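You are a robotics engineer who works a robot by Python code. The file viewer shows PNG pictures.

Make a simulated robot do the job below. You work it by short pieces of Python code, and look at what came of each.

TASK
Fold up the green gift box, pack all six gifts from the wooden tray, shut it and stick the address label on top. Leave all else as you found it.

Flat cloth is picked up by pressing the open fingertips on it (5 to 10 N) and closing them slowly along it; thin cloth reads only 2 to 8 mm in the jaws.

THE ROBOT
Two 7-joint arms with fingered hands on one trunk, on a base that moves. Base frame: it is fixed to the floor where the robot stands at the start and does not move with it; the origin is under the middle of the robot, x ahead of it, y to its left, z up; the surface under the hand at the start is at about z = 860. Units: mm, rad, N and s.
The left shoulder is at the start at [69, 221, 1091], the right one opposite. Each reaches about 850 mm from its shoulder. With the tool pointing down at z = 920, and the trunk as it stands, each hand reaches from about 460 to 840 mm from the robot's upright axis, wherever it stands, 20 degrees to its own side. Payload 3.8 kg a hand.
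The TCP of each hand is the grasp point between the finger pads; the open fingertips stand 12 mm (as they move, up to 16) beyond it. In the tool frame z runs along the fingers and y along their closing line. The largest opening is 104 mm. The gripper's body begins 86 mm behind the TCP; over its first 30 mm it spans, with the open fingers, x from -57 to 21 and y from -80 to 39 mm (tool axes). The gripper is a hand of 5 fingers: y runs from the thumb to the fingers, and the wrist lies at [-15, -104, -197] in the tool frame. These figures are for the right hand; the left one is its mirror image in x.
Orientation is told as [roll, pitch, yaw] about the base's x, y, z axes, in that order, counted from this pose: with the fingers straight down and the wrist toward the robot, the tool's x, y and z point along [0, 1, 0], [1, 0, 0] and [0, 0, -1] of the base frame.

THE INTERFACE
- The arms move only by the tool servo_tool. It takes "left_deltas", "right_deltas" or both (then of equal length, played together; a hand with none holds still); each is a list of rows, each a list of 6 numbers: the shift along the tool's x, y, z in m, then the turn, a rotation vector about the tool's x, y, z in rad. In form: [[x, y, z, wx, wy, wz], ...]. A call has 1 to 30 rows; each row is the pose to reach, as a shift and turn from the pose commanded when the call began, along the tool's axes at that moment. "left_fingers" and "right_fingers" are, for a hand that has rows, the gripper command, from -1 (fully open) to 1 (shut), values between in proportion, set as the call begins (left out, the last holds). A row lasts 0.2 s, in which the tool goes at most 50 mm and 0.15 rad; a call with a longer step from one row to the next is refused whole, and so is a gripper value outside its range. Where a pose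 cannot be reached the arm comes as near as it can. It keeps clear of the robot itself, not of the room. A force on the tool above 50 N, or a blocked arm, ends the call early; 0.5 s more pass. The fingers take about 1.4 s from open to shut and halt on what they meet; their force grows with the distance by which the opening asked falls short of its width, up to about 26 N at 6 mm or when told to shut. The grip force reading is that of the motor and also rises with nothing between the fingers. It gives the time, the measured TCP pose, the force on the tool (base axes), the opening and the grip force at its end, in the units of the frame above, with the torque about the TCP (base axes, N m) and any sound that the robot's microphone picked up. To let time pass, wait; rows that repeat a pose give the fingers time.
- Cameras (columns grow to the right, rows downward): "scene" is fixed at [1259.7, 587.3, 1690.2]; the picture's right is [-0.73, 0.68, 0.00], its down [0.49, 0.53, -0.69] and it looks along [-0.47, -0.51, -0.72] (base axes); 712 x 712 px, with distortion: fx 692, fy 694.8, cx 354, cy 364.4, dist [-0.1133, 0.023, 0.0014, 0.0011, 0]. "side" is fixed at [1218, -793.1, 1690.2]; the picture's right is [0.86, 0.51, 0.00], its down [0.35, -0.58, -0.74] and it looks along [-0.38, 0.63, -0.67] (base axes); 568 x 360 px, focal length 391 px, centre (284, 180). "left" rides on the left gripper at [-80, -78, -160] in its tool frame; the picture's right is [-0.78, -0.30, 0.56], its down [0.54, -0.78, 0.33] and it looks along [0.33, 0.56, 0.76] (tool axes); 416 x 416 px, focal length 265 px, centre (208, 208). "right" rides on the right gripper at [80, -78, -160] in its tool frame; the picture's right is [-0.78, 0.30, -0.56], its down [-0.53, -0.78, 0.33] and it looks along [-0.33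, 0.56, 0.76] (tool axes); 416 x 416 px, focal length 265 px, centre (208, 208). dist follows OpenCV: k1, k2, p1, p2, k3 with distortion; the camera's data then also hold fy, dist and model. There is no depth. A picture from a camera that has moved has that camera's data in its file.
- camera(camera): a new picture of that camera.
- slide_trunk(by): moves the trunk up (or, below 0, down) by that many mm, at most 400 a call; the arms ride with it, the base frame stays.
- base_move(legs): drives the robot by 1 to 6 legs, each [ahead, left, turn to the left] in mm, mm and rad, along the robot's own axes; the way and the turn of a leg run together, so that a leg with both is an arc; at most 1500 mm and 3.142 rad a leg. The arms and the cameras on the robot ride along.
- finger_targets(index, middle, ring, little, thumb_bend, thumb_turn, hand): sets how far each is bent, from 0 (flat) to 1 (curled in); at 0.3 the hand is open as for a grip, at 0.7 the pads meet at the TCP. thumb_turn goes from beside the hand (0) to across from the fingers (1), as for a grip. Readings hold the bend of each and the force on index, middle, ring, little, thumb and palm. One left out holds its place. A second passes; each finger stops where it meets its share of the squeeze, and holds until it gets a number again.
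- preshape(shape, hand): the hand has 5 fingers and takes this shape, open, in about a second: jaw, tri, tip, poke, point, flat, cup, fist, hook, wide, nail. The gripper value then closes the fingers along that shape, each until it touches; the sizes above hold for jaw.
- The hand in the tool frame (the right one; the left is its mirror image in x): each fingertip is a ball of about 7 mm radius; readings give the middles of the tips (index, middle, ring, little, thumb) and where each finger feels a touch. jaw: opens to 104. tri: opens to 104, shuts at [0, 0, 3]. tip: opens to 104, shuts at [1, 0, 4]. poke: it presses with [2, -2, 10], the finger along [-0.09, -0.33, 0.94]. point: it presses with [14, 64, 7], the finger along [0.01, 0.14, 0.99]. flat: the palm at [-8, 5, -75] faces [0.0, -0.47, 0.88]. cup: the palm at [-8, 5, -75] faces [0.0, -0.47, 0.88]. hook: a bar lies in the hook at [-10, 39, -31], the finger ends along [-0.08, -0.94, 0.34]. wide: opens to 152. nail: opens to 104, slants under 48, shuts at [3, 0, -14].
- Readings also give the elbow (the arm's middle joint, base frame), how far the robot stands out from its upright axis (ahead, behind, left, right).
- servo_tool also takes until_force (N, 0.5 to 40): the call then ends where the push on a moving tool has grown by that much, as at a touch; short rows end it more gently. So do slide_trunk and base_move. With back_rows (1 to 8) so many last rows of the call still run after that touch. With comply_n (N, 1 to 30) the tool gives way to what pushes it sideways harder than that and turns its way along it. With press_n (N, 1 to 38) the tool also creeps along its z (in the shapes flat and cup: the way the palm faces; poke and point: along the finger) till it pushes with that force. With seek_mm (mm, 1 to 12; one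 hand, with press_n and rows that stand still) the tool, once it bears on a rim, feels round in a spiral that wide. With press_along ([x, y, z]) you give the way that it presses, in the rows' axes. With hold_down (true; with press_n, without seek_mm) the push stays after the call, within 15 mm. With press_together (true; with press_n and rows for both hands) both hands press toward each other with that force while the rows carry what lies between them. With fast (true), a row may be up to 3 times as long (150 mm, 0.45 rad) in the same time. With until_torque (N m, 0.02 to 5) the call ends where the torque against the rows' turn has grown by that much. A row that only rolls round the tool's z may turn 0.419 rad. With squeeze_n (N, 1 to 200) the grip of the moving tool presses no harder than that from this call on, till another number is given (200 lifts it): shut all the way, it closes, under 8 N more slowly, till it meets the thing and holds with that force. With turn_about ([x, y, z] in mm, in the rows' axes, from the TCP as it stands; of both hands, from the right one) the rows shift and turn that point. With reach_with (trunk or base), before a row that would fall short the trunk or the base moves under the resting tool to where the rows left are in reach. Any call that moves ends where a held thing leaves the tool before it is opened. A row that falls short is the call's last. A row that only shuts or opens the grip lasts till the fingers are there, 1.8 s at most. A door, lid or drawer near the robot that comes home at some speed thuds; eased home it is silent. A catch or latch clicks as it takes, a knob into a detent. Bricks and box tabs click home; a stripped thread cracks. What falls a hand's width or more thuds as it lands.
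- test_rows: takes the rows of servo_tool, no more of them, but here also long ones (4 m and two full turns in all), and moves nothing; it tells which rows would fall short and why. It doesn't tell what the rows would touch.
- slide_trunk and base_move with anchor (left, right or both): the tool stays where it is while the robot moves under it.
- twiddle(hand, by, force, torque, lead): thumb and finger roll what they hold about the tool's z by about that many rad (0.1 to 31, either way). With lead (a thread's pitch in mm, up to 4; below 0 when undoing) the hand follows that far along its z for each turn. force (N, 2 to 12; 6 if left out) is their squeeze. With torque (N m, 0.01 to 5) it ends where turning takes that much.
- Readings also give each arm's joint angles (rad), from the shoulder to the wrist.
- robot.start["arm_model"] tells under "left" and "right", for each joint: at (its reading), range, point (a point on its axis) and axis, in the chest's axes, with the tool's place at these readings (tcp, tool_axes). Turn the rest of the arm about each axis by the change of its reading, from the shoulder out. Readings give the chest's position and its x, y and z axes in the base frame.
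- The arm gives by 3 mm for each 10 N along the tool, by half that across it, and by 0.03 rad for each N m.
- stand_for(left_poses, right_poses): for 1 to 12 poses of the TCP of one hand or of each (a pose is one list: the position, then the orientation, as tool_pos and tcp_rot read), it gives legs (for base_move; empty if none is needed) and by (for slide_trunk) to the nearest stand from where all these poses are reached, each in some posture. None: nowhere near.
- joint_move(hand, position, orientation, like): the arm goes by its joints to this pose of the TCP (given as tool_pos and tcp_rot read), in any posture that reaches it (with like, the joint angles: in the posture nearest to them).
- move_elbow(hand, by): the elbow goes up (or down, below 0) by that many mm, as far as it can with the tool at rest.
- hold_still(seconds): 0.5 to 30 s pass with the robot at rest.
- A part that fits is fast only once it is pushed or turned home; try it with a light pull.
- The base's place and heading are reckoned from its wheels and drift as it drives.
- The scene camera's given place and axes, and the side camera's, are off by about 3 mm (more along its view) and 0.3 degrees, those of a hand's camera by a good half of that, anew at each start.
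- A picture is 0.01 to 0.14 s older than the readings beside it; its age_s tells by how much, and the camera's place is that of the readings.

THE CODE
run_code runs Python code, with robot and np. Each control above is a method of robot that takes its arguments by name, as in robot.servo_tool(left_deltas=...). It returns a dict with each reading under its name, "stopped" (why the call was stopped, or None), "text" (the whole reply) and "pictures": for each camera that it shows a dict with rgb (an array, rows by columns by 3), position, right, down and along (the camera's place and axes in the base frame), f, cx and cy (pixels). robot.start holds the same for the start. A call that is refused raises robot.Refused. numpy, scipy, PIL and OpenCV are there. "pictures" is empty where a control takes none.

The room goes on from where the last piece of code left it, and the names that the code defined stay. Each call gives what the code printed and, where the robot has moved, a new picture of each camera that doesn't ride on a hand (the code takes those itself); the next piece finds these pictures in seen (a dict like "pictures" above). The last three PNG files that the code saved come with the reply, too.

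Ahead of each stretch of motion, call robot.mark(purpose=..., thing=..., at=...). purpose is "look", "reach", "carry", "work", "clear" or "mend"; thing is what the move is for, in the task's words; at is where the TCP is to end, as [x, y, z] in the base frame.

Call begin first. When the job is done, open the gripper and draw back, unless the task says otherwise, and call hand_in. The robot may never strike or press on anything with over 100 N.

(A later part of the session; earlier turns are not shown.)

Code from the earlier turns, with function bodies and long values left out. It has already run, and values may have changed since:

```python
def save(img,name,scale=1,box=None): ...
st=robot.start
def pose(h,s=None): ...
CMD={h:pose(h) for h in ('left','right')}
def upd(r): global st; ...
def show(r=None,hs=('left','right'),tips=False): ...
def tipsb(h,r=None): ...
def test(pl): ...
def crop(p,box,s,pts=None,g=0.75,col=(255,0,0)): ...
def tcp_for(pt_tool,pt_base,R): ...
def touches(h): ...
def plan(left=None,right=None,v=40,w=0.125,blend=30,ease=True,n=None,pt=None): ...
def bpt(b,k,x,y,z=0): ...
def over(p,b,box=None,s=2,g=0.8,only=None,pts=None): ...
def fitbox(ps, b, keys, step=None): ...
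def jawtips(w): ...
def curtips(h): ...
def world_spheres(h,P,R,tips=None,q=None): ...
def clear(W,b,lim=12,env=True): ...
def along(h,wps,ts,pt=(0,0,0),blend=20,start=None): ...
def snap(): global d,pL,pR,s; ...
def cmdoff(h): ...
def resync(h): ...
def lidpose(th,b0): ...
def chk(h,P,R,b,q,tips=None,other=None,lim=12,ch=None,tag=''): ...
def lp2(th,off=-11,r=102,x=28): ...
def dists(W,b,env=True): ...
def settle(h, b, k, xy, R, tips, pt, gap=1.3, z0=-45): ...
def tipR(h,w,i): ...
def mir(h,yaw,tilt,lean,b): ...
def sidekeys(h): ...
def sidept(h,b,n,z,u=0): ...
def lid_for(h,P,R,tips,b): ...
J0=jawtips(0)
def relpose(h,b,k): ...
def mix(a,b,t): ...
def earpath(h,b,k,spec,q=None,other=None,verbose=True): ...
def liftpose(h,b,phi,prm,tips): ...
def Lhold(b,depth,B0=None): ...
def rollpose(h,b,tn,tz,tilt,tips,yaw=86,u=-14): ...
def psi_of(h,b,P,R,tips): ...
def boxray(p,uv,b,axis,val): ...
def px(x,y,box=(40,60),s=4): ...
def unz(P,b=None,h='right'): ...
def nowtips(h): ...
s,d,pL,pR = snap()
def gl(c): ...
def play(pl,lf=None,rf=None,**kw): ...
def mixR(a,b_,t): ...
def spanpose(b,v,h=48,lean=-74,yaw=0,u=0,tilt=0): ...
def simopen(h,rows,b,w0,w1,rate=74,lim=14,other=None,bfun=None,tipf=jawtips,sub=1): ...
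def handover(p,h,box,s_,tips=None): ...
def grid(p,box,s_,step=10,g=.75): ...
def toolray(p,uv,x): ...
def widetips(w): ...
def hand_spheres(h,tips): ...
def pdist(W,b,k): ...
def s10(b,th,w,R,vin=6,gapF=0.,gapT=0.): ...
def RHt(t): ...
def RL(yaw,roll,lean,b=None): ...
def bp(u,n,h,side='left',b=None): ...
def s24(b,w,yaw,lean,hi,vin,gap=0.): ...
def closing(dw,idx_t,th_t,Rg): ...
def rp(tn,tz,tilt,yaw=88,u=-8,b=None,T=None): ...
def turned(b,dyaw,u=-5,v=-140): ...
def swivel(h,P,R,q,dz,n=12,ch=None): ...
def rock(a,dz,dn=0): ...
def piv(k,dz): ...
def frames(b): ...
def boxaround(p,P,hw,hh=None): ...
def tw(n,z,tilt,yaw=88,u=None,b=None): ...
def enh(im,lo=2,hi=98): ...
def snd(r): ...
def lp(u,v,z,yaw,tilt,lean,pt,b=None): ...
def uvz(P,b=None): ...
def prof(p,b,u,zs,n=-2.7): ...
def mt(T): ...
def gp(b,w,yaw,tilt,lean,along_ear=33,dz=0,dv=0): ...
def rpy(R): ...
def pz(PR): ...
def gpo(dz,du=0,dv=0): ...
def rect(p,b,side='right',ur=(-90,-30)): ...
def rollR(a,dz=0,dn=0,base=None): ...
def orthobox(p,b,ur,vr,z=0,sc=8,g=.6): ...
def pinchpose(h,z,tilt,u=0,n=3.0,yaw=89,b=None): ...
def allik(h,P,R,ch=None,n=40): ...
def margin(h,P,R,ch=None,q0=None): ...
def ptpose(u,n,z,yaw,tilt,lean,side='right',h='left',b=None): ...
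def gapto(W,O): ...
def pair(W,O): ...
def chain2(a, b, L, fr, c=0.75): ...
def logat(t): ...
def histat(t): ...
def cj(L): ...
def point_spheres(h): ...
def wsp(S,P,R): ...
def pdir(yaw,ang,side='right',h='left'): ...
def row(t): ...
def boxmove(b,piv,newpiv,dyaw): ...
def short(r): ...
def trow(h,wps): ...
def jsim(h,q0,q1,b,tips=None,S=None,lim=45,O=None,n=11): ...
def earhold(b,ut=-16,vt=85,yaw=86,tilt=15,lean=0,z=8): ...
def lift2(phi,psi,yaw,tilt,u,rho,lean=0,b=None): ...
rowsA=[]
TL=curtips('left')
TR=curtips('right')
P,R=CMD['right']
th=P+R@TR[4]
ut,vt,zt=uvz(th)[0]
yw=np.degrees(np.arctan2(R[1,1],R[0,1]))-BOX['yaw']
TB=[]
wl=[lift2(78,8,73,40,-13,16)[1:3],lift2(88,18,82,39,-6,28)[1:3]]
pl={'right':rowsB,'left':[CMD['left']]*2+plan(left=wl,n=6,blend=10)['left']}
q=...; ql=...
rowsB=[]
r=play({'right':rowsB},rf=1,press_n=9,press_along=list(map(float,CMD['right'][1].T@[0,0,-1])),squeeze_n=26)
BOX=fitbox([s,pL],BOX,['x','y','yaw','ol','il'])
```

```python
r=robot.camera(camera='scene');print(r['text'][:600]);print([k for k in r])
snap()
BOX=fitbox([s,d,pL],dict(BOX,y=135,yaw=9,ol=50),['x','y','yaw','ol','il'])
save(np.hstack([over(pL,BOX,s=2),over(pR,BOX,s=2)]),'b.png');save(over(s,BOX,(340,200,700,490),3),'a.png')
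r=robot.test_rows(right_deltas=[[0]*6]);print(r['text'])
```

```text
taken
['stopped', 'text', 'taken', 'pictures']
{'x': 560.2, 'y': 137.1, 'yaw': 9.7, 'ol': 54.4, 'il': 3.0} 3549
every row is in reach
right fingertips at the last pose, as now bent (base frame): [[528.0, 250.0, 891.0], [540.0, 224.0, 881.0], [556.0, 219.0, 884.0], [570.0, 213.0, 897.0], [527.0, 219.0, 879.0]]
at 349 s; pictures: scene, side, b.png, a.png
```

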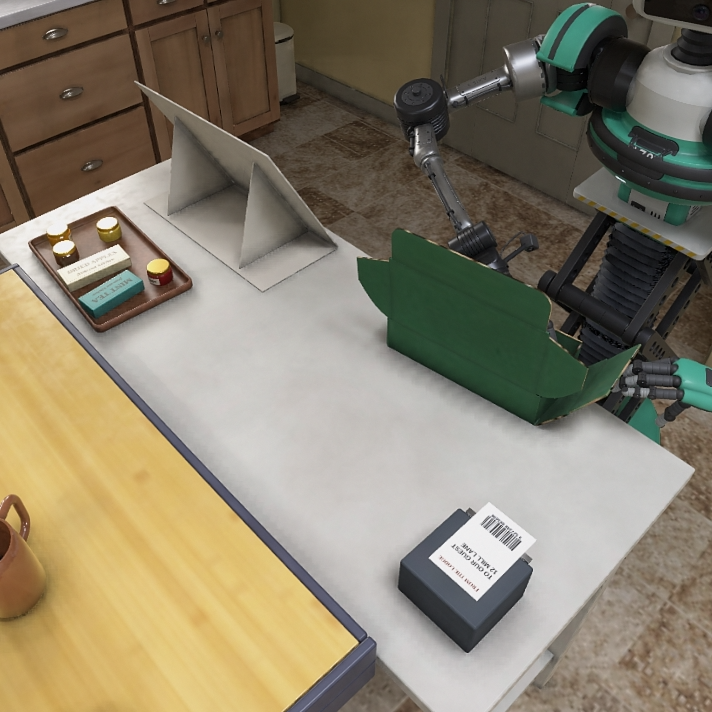

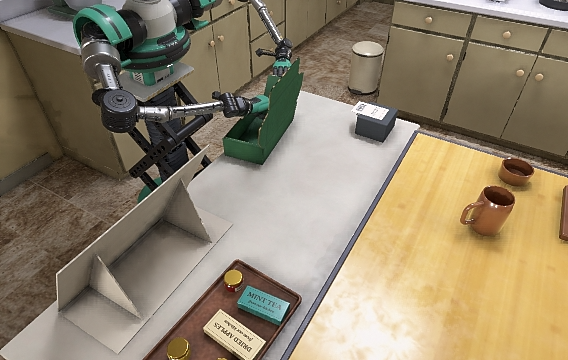

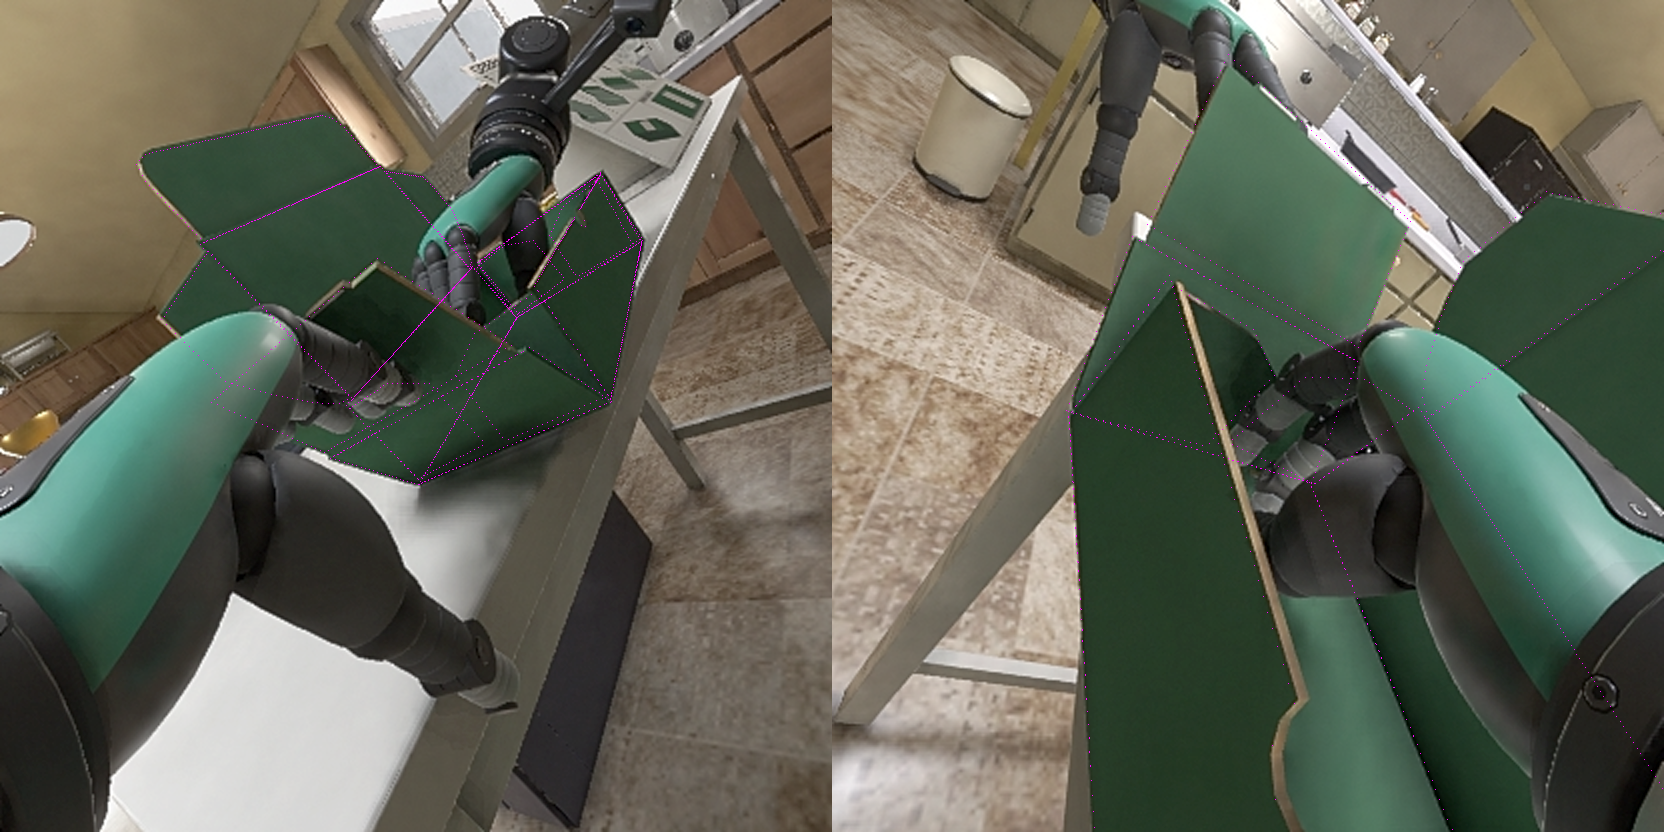

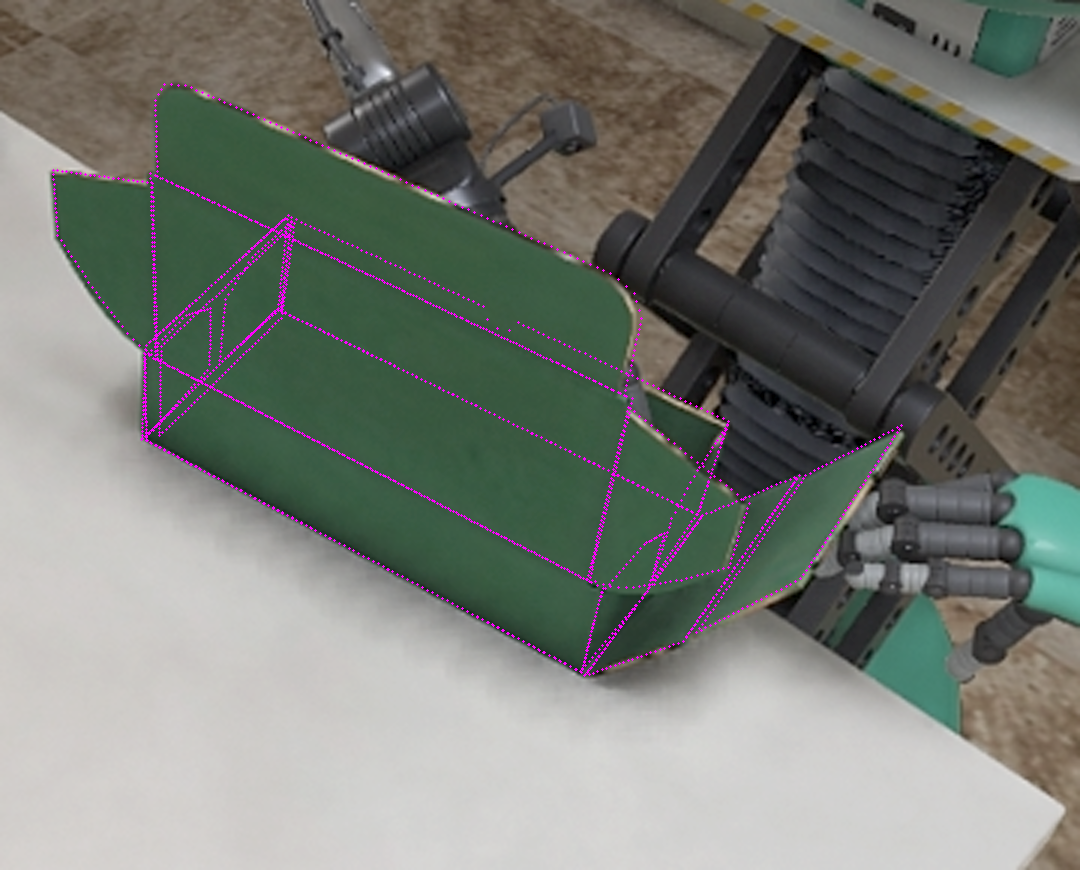

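```python
r=upd(robot.hold_still(seconds=0.5));show(r);print(r['right_bend'],r['right_fingertips']);print(resync('right'),resync('left'));print(uvz(tipsb('right')))
TR=curtips('right');TL=curtips('left')
def pinR(v,z,u=-5,yaw=62,tilt=22,b=None):
    b=b or BOX;R=mir('right',yaw,tilt,0,b);return tcp_for(J0[4],bpt(b,'base',u,v,z),R),R
q=np.array(st['right_joint angles'])
for a in((40,22),(5,18),(0,5)):q=chk('right',*pinR(*a),BOX,q,TR,lim=20,tag=str(a))
T32=jawtips(32)
for tn,tz,tilt,w in [(-60,45,40,75),(-35,48,41,52),(-10,52,42,32),(-9,50,30,32),(-9,45,15,32),(-9,36,5,32)]:
    T=jawtips(w);P,R=rollpose('left',BOX,tn,tz,tilt,T,yaw=87,u=-8)
    bb,psi,nm,c_=psi_of('left',BOX,P,R,T);print((tn,tz,tilt,w),psi,nm,c_,unz(T*[-1,1,1]@R.T+P,h='left')[[1,4]].tolist(),clear(world_spheres('left',P,R,T),bb,8),'| R',clear(world_spheres('right',*pinR(0,8),TR),bb,12),pair(world_spheres('left',P,R,T),world_spheres('right',*pinR(0,8),TR)))
```

```text
t 349.2 stopped None | sound []
  left pos [483.6, 381.3, 906.2] rot [-0.001, -0.694, -1.069] F [0.0, 0.6, -0.2] w 103.1 ff [0.1, 0.1, 0.0, 0.1, 0.0, 0.0] q [ 1.19  1.56 -1.69  1.94  0.13  0.65  0.95] elb [ 138.  664. 1170.]
  right pos [528.2, 221.9, 883.4] rot [0.002, -0.423, 1.347] F [-0.1, 0.1, -1.2] w 1.1 ff [0.1, 0.0, 0.0, 0.0, 0.0, 0.0] q [ 1.28  0.67 -1.58  1.74  1.8  -0.38 -0.66] elb [ 336. -229. 1093.]
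[0.61, 0.71, 0.71, 0.71, 0.7, 1.0] [[6.0, 19.3, 3.8], [-10.6, 3.1, 3.9], [-28.3, 2.8, 1.7], [-42.7, 5.4, -12.0], [0.2, -4.9, 3.1]]
[0.  0.4 0.4] [-2.3  0.3 -0.3]
[[-15.5 109.   24.9]
 [ -5.8  89.   18.1]
 [ 10.1  81.2  19.9]
 [ 22.2  72.6  33.5]
 [-18.7  86.1  15.6]]
(40, 22) [551. 182. 891.] ik 0.0 0.0 m 0.71 [ 1.33  0.75 -1.6   1.77  1.75 -0.39 -0.56]  | thumb-base:16 mid-base:19 thumb-table:19
(5, 18) [556. 147. 887.] ik 0.0 0.0 m 0.72 [ 1.26  0.83 -1.52  1.76  1.88 -0.44 -0.73]  | thumb-base:12 mid-base:15 thumb-table:15 ring-base:17 mid-table:18 ring-table:19
(0, 5) [557. 142. 874.] ik 0.0 0.0 m 0.74 [ 1.23  0.83 -1.51  1.74  1.9  -0.44 -0.79]  | thumb-base:-1 mid-base:2 thumb-table:2 ring-base:4 mid-table:5 ring-table:6 idx-base:8 idx-table:11 lit-base:17
(-60, 45, 40, 75) 42 idx [ 23.  10. -11.] [[6.6, 9.2, 101.7], [-8.0, -60.0, 45.0]] idx-il:2 mid-il:2 ring-il:7 | R thumb-base:2 mid-base:5 thumb-table:5 ring-base:7 mid-table:8 ring-table:9 idx-base:11 []
(-35, 48, 41, 52) 76 mid [ 15.  -6. -11.] [[5.7, 15.9, 90.8], [-8.0, -35.0, 48.0]] idx-il:2 mid-il:2 ring-il:7 | R thumb-base:2 mid-base:5 thumb-table:5 ring-base:7 mid-table:8 ring-table:9 idx-base:11 []
(-10, 52, 42, 32) 102 mid [ 18.  -5. -11.] [[4.9, 25.3, 82.3], [-8.0, -10.0, 52.0]] thumb-ol:0 thumb-fl:1 idx-il:2 mid-il:2 ring-il:5 | R thumb-base:2 mid-base:5 thumb-table:5 ring-base:7 mid-table:8 ring-table:9 idx-base:11 []
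(-9, 50, 30, 32) 120 mid [ 23.  -5. -11.] [[5.2, 31.8, 72.2], [-8.0, -9.0, 50.0]] thumb-ol:-1 thumb-fl:0 idx-il:2 mid-il:2 ring-il:4 | R thumb-base:2 mid-base:5 thumb-table:5 ring-base:7 mid-table:8 ring-table:9 idx-base:11 []
(-9, 45, 15, 32) 140 mid [ 33.  -5. -11.] [[5.4, 36.1, 55.7], [-8.0, -9.0, 45.0]] thumb-ol:-1 thumb-fl:0 mid-il:2 idx-il:3 ring-il:4 | R thumb-base:2 mid-base:5 thumb-table:5 ring-base:7 mid-table:8 ring-table:9 idx-base:11 []
(-9, 36, 5, 32) 152 mid [ 44.  -5. -11.] [[5.4, 37.3, 38.6], [-8.0, -9.0, 36.0]] thumb-ol:-1 thumb-fl:0 mid-il:2 idx-il:3 ring-il:4 | R thumb-base:2 mid-base:5 thumb-table:5 ring-base:7 mid-table:8 ring-table:9 idx-base:11 []
at 349 s; pictures: scene, side
```

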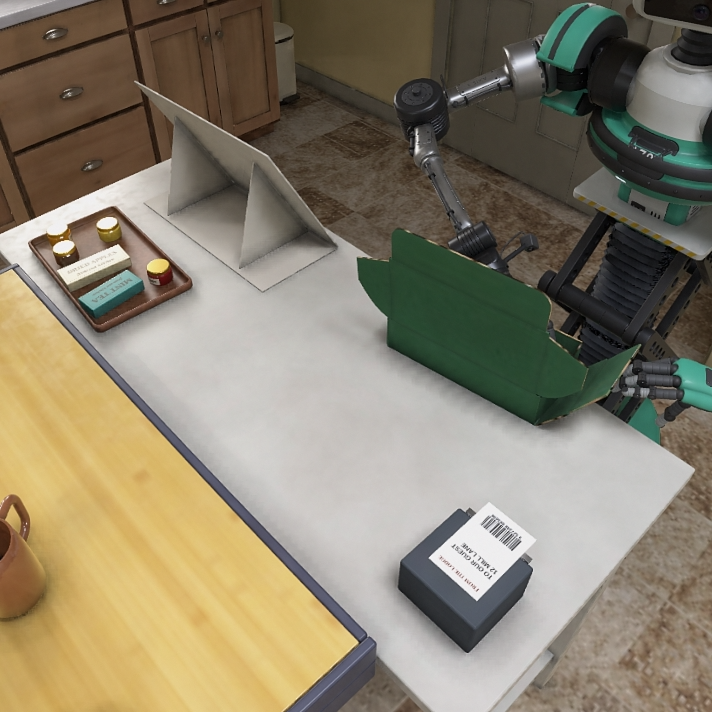

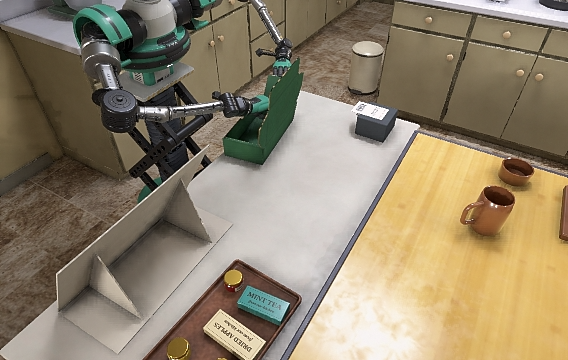

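```python
pr=plan(right=[pinR(45,20),pinR(10,17)],n=4,blend=10)['right']+[pinR(6,9),pinR(6,4.5)]
wl=[lift2(66,8,70,40,-18,20)[1:3],lift2(78,12,76,40,-12,24)[1:3],lift2(88,20,83,39,-6,28)[1:3]]
plL=plan(left=wl,v=16,blend=10)['left']
pl={'right':pr+[pr[-1]]*len(plL),'left':[CMD['left']]*6+plL};print(len(plL),wl[-1][0].round())
r=test(pl)
if 'every row' in r['text']:
    robot.mark(purpose='work',thing='green gift box, left side wall',at=wl[-1][0].round().tolist())
    r=play(pl);show(r);touches('left');touches('right');snap()
    BOX=fitbox([s,d,pL],dict(BOX,ol=87,sl=10,il=10,fl=89,bl=89),['x','y','yaw','ol','il'])
    save(np.hstack([over(pL,BOX,s=2),over(pR,BOX,s=2)]),'b.png');save(over(s,BOX,(480,250,700,490),4),'a.png')
```

```text
7 [506. 319. 937.]
13 rows: every row is in reach
left fingertips at the last pose, as now bent (base frame): [[513.0, 274.0, 967.0], [531.0, 276.0, 971.0], [546.0, 282.0, 974.0], [557.0, 300.0, 987.0], [494.0, 361.0, 898.0]]
right fingertips at the last pose, as now bent (base frame): [[556.0, 168.0, 876.0], [567.0, 149.0, 870.0], [583.0, 142.0, 873.0], [597.0, 136.0, 886.0], [555.0, 145.0, 868.0]]
t 352.3 stopped None | sound []
  left pos [507.0, 319.4, 937.5] rot [0.001, -0.684, -1.283] F [-0.5, 1.7, -1.0] w 101.3 ff [1.6, 0.1, 0.0, 0.1, 0.0, 0.0] q [ 1.29  1.37 -1.63  1.88 -0.13  0.71  1.26] elb [ 191.  653. 1154.]
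  right pos [556.7, 146.9, 873.6] rot [-0.002, -0.38, 1.246] F [0.2, -0.4, 2.5] w 0.2 ff [0.1, 0.0, 0.0, 0.1, 0.0, 0.1] q [ 1.25  0.82 -1.54  1.74  1.87 -0.42 -0.75] elb [ 311. -263. 1098.]
touch raw [[-10.1, 67.1, 7.0], None, None, None, None]
  finger 0 base [513.3 262.4 974.5] from tip (tool) [-5.4  7.5  5.1] d 10.6
touch raw [None, None, None, None, [4.3, -26.7, 12.0]]
  finger 4 base [546.2 129.  852.5] from tip (tool) [  3.5 -32.3  12.2] d 34.7
{'x': 559.0, 'y': 137.1, 'yaw': 10.0, 'ol': 86.4, 'il': 10.6} 4323
at 352 s; pictures: scene, side, b.png, a.png
```

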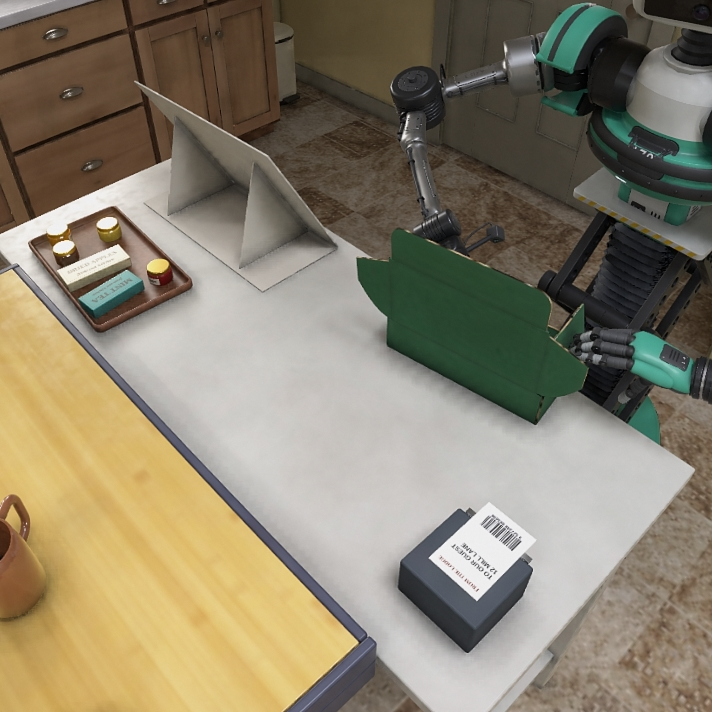

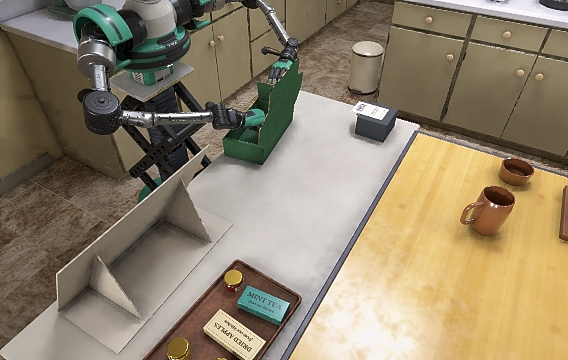

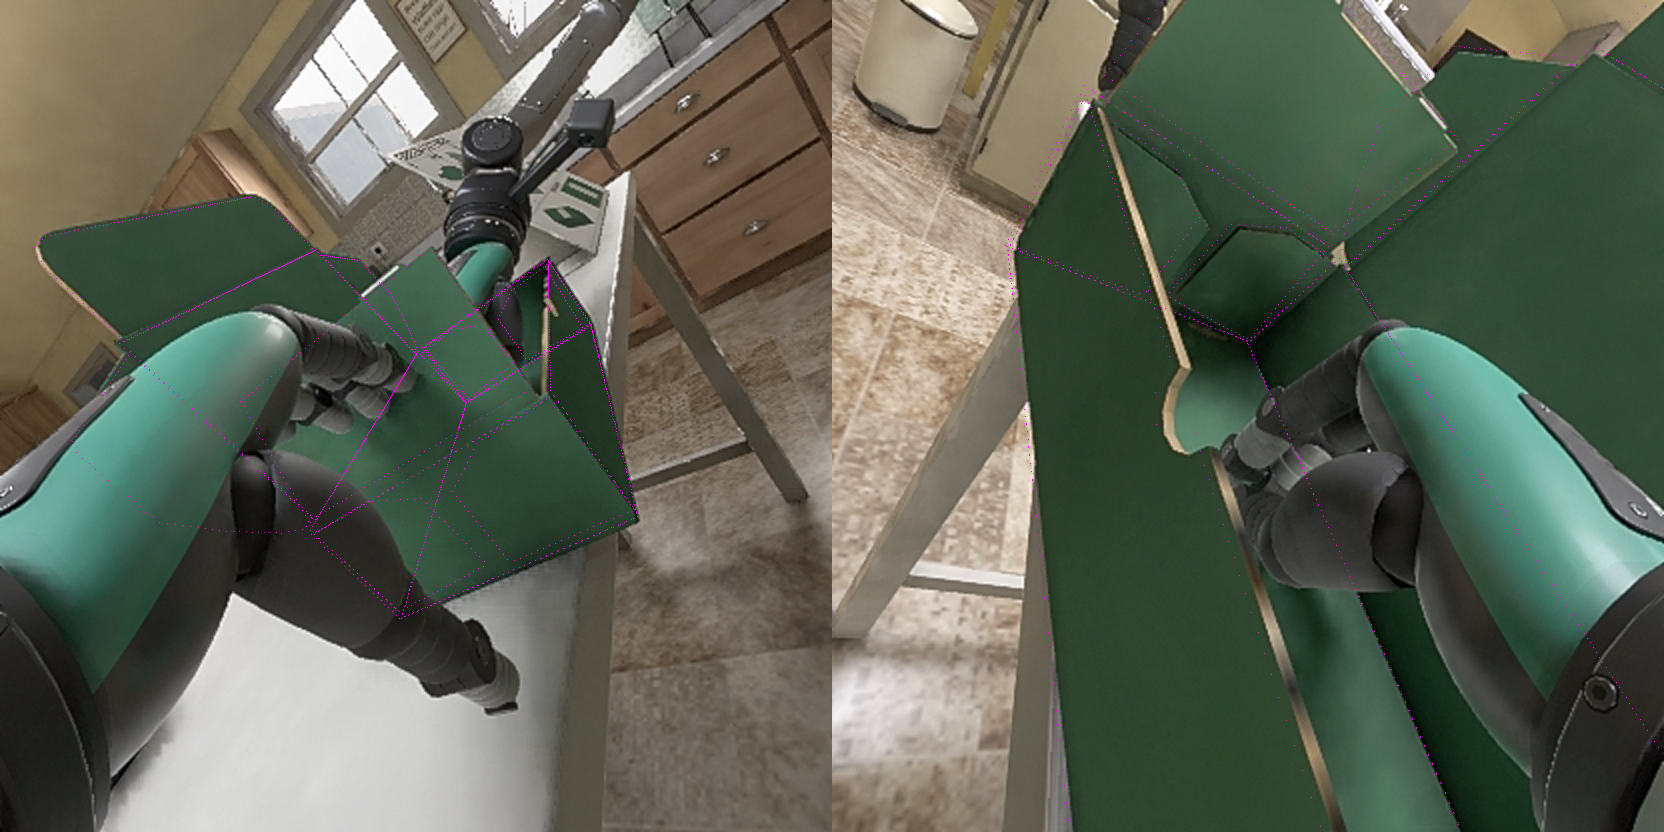

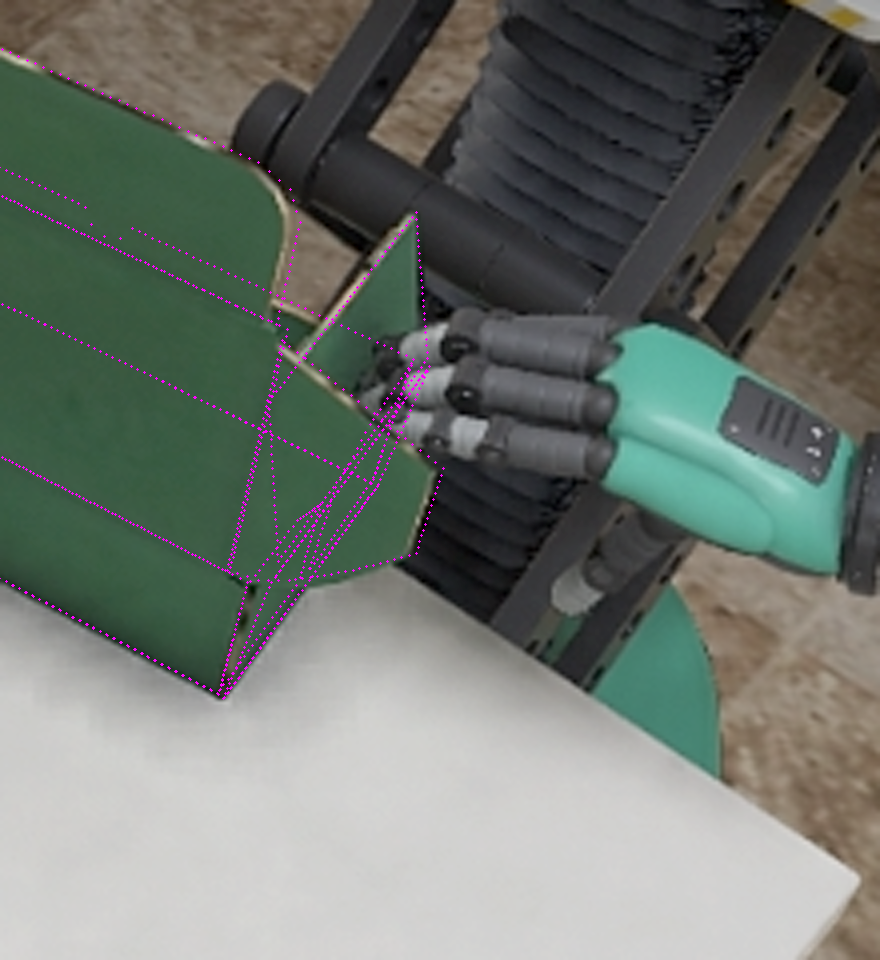

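```python
BOX.update(x=559.5,y=137.1,yaw=9.9,ol=90)
w1=rollpose('left',BOX,-10.5,53,42,T32,yaw=88,u=-6)
P0,R0_=CMD['left'];print(unz(P0,h='left'),unz(w1[0],h='left'))
rows=along('left',[w1],[.13,.31,.5,.68,.84,.95,1])
for i,(P,R) in enumerate(rows):
    w=max(32,103-14.8*(i+1));T=jawtips(w);bb,psi,nm,c_=psi_of('left',BOX,P,R,T);print(i,round(w),psi,nm,c_,unz(T*[-1,1,1]@R.T+P,h='left')[[1,4]].tolist(),clear(world_spheres('left',P,R,T),bb,10))
P,R=CMD['right'];pl={'left':rows,'right':[(P+[0,0,-3],R)]*len(rows)}
r=test(pl)
if 'every row' in r['text']:
    robot.mark(purpose='work',thing='green gift box, left inner wall',at=w1[0].round().tolist())
    r=play(pl,lf=1-32/52,squeeze_n=26);show(r);touches('left');print(r['left_bend'],unz(tipsb('left'),h='left'));snap()
    BOX=fitbox([s,d,pL,pR],dict(BOX,ol=88,sl=40,il=60),['x','y','yaw','ol','sl','il'])
    save(np.hstack([over(pL,BOX,s=2),over(pR,BOX,s=2)]),'b.png');save(over(s,BOX,(480,250,700,490),4),'a.png')
```

```text
[[-21.1 -48.8  73.6]] [[-5.4  5.3 71.3]]
0 88 24 idx [ 22.  21. -11.] [[-3.6, -0.9, 102.3], [-23.2, -79.9, 37.9]] idx-il:2 mid-il:3 ring-il:8
1 73 38 idx [ 17.  19. -11.] [[-1.9, 3.2, 97.5], [-19.3, -64.2, 41.9]] idx-il:2 mid-il:2 ring-il:8
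2 59 58 idx [ 13.  17. -11.] [[0.0, 7.8, 92.6], [-15.3, -48.1, 46.0]] idx-il:1 mid-il:2 ring-il:7 mid-sl:9
3 44 84 mid [  8.  -2. -11.] [[2.0, 12.0, 87.6], [-11.7, -32.5, 50.1]] mid-il:1 idx-il:2 ring-il:6 mid-sl:7 idx-sl:8 ring-sl:8
4 32 104 mid [  8.  -4. -11.] [[4.0, 16.3, 83.5], [-8.7, -19.3, 53.5]] mid-il:1 idx-il:2 ring-il:5 mid-sl:7 ring-sl:7 idx-sl:8 thumb-ol:10
5 32 100 mid [ 15.  -6. -11.] [[5.5, 22.3, 83.4], [-6.9, -13.3, 53.2]] idx-il:2 mid-il:2 thumb-ol:4 ring-il:5 thumb-fl:5
6 32 100 mid [ 18.  -6. -11.] [[6.2, 25.0, 83.3], [-6.0, -10.5, 53.0]] thumb-ol:1 idx-il:2 mid-il:2 thumb-fl:2 ring-il:5
7 rows: every row is in reach
left fingertips at the last pose, as now bent (base frame): [[535.0, 222.0, 973.0], [551.0, 225.0, 971.0], [567.0, 230.0, 974.0], [579.0, 248.0, 987.0], [522.0, 310.0, 893.0]]
right fingertips at the last pose, as now bent (base frame): [[551.0, 160.0, 868.0], [566.0, 147.0, 869.0], [583.0, 142.0, 870.0], [597.0, 136.0, 883.0], [556.0, 153.0, 872.0]]
t 354.2 stopped None | sound []
  left pos [530.5, 268.3, 936.3] rot [0.005, -0.738, -1.367] F [-0.7, 3.1, 4.8] w 26.1 ff [5.9, 0.0, 0.0, 0.0, 4.3, 0.1] q [ 1.3   1.18 -1.64  1.75 -0.09  0.73  1.22] elb [ 238.  632. 1134.]
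  right pos [556.4, 147.3, 873.1] rot [-0.004, -0.382, 1.248] F [0.2, -1.7, 5.1] w 0.2 ff [0.0, 0.0, 0.1, 0.1, 0.0, 0.0] q [ 1.24  0.81 -1.54  1.74  1.87 -0.42 -0.76] elb [ 311. -263. 1098.]
touch raw [[-9.0, 11.6, 10.6], None, None, None, [0.6, -3.8, 4.0]]
  finger 0 base [524.9 251.1 936.2] from tip (tool) [-4.3 -0.2  8.8] d 9.8
  finger 4 base [531.1 268.5 930.8] from tip (tool) [1.2 2.8 6. ] d 6.7
[0.69, 0.66, 0.61, 0.61, 0.62, 1.0] [[-10.4  15.4  79.9]
 [  5.3  16.2  82. ]
 [ 21.6  19.1  86.2]
 [ 37.6  11.4  96.5]
 [ -6.8  -0.9  70.3]]
{'x': 561.7, 'y': 132.2, 'yaw': 9.4, 'ol': 97.0, 'sl': 42.3, 'il': 60.6} 9452
at 354 s; pictures: scene, side, b.png, a.png
```

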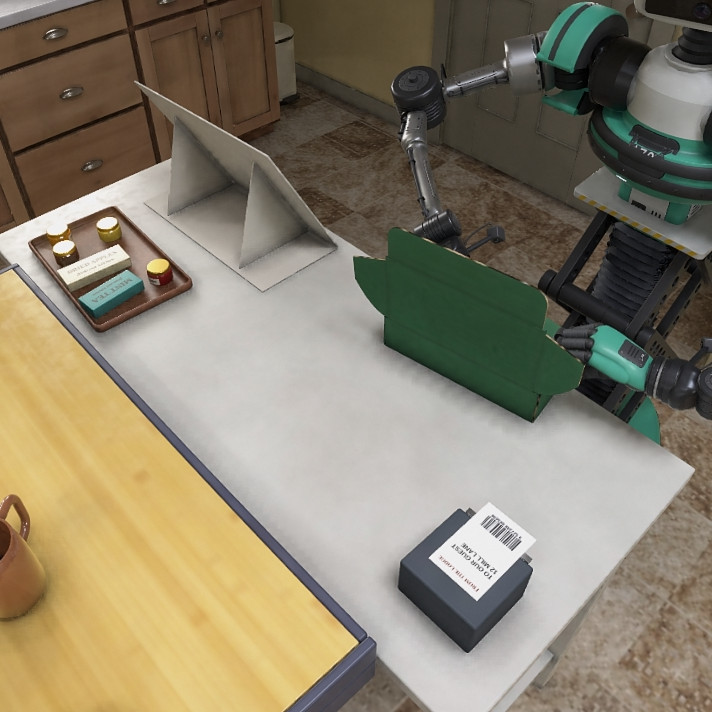

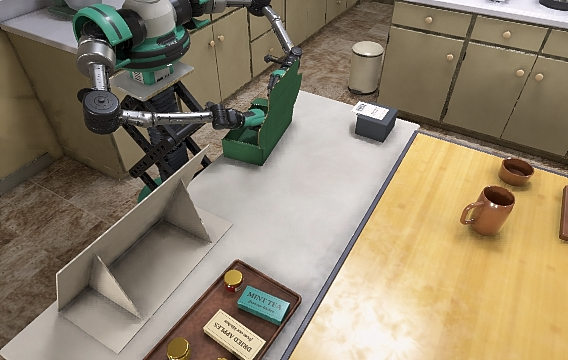

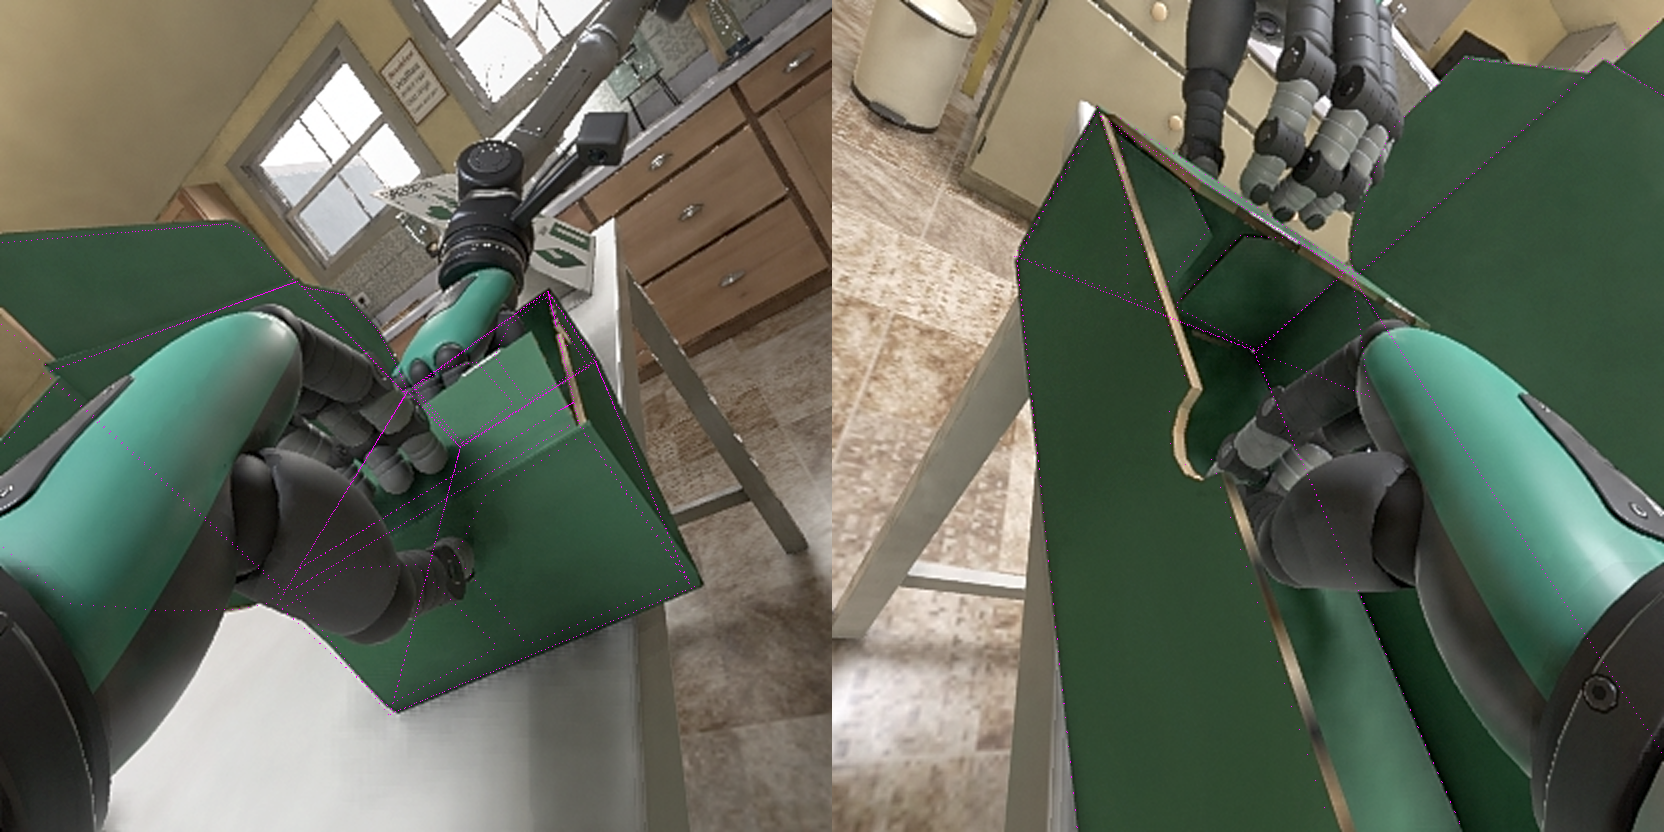

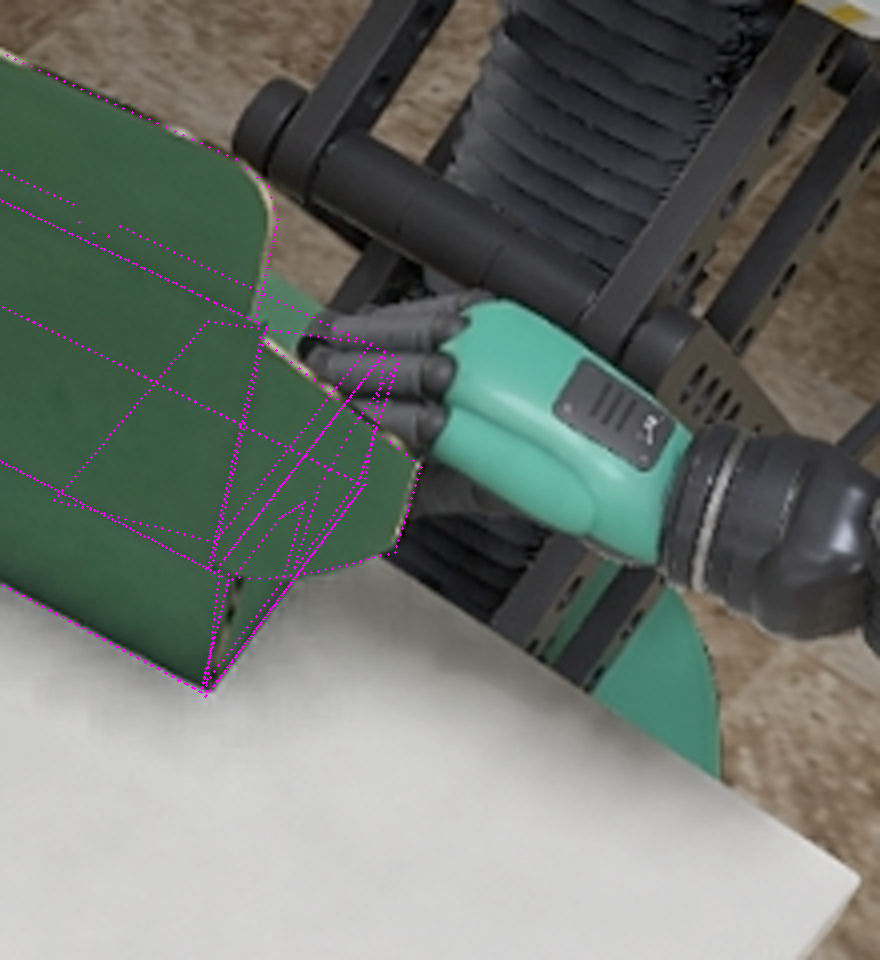

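```python
r=upd(robot.hold_still(seconds=0.5));show(r);touches('left');print(r['left_bend'],r['left_fingertips']);snap()
BOX=fitbox([s,pL,pR],dict(BOX,ol=89,sl=35,il=55),['x','y','yaw','ol','sl','il'])
print(unz(tipsb('left'),h='left'))
save(np.hstack([over(pL,BOX,s=2),over(pR,BOX,s=2)]),'b.png');save(np.hstack([crop(pL,(200,150,370,370),4,g=.6),crop(pR,(110,20,330,240),4,g=.6)]),'c.png')
```

```text
t 354.9 stopped None | sound []
  left pos [530.0, 267.7, 935.6] rot [0.005, -0.736, -1.367] F [-0.4, 2.1, 2.5] w 31.1 ff [0.0, 3.3, 0.0, 0.1, 0.0, 0.1] q [ 1.3   1.17 -1.64  1.75 -0.09  0.73  1.22] elb [ 238.  632. 1134.]
  right pos [556.4, 147.2, 873.2] rot [-0.004, -0.382, 1.248] F [1.3, -1.2, 5.3] w 0.2 ff [0.0, 0.0, 0.0, 0.0, 0.0, 0.1] q [ 1.24  0.81 -1.54  1.74  1.87 -0.42 -0.76] elb [ 311. -263. 1098.]
touch raw [None, [7.5, 20.7, 11.9], None, None, None]
  finger 1 base [542.1 246.4 940.7] from tip (tool) [-3.2 -2.7  8.3] d 9.3
[0.57, 0.58, 0.57, 0.57, 0.58, 1.0] [[-6.0, 24.1, 3.8], [10.7, 23.4, 3.6], [27.5, 23.8, -0.1], [42.9, 26.4, -12.3], [0.2, -24.1, 3.1]]
{'x': 561.3, 'y': 132.1, 'yaw': 9.3, 'ol': 98.8, 'sl': 36.0, 'il': 50.3} 9055
[[-14.1  21.3  85.9]
 [  2.6  19.9  85.7]
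 [ 19.2  16.9  88.8]
 [ 34.3  10.   99.6]
 [ -9.4 -15.2  54.1]]
at 355 s; pictures: scene, side, b.png, c.png
```

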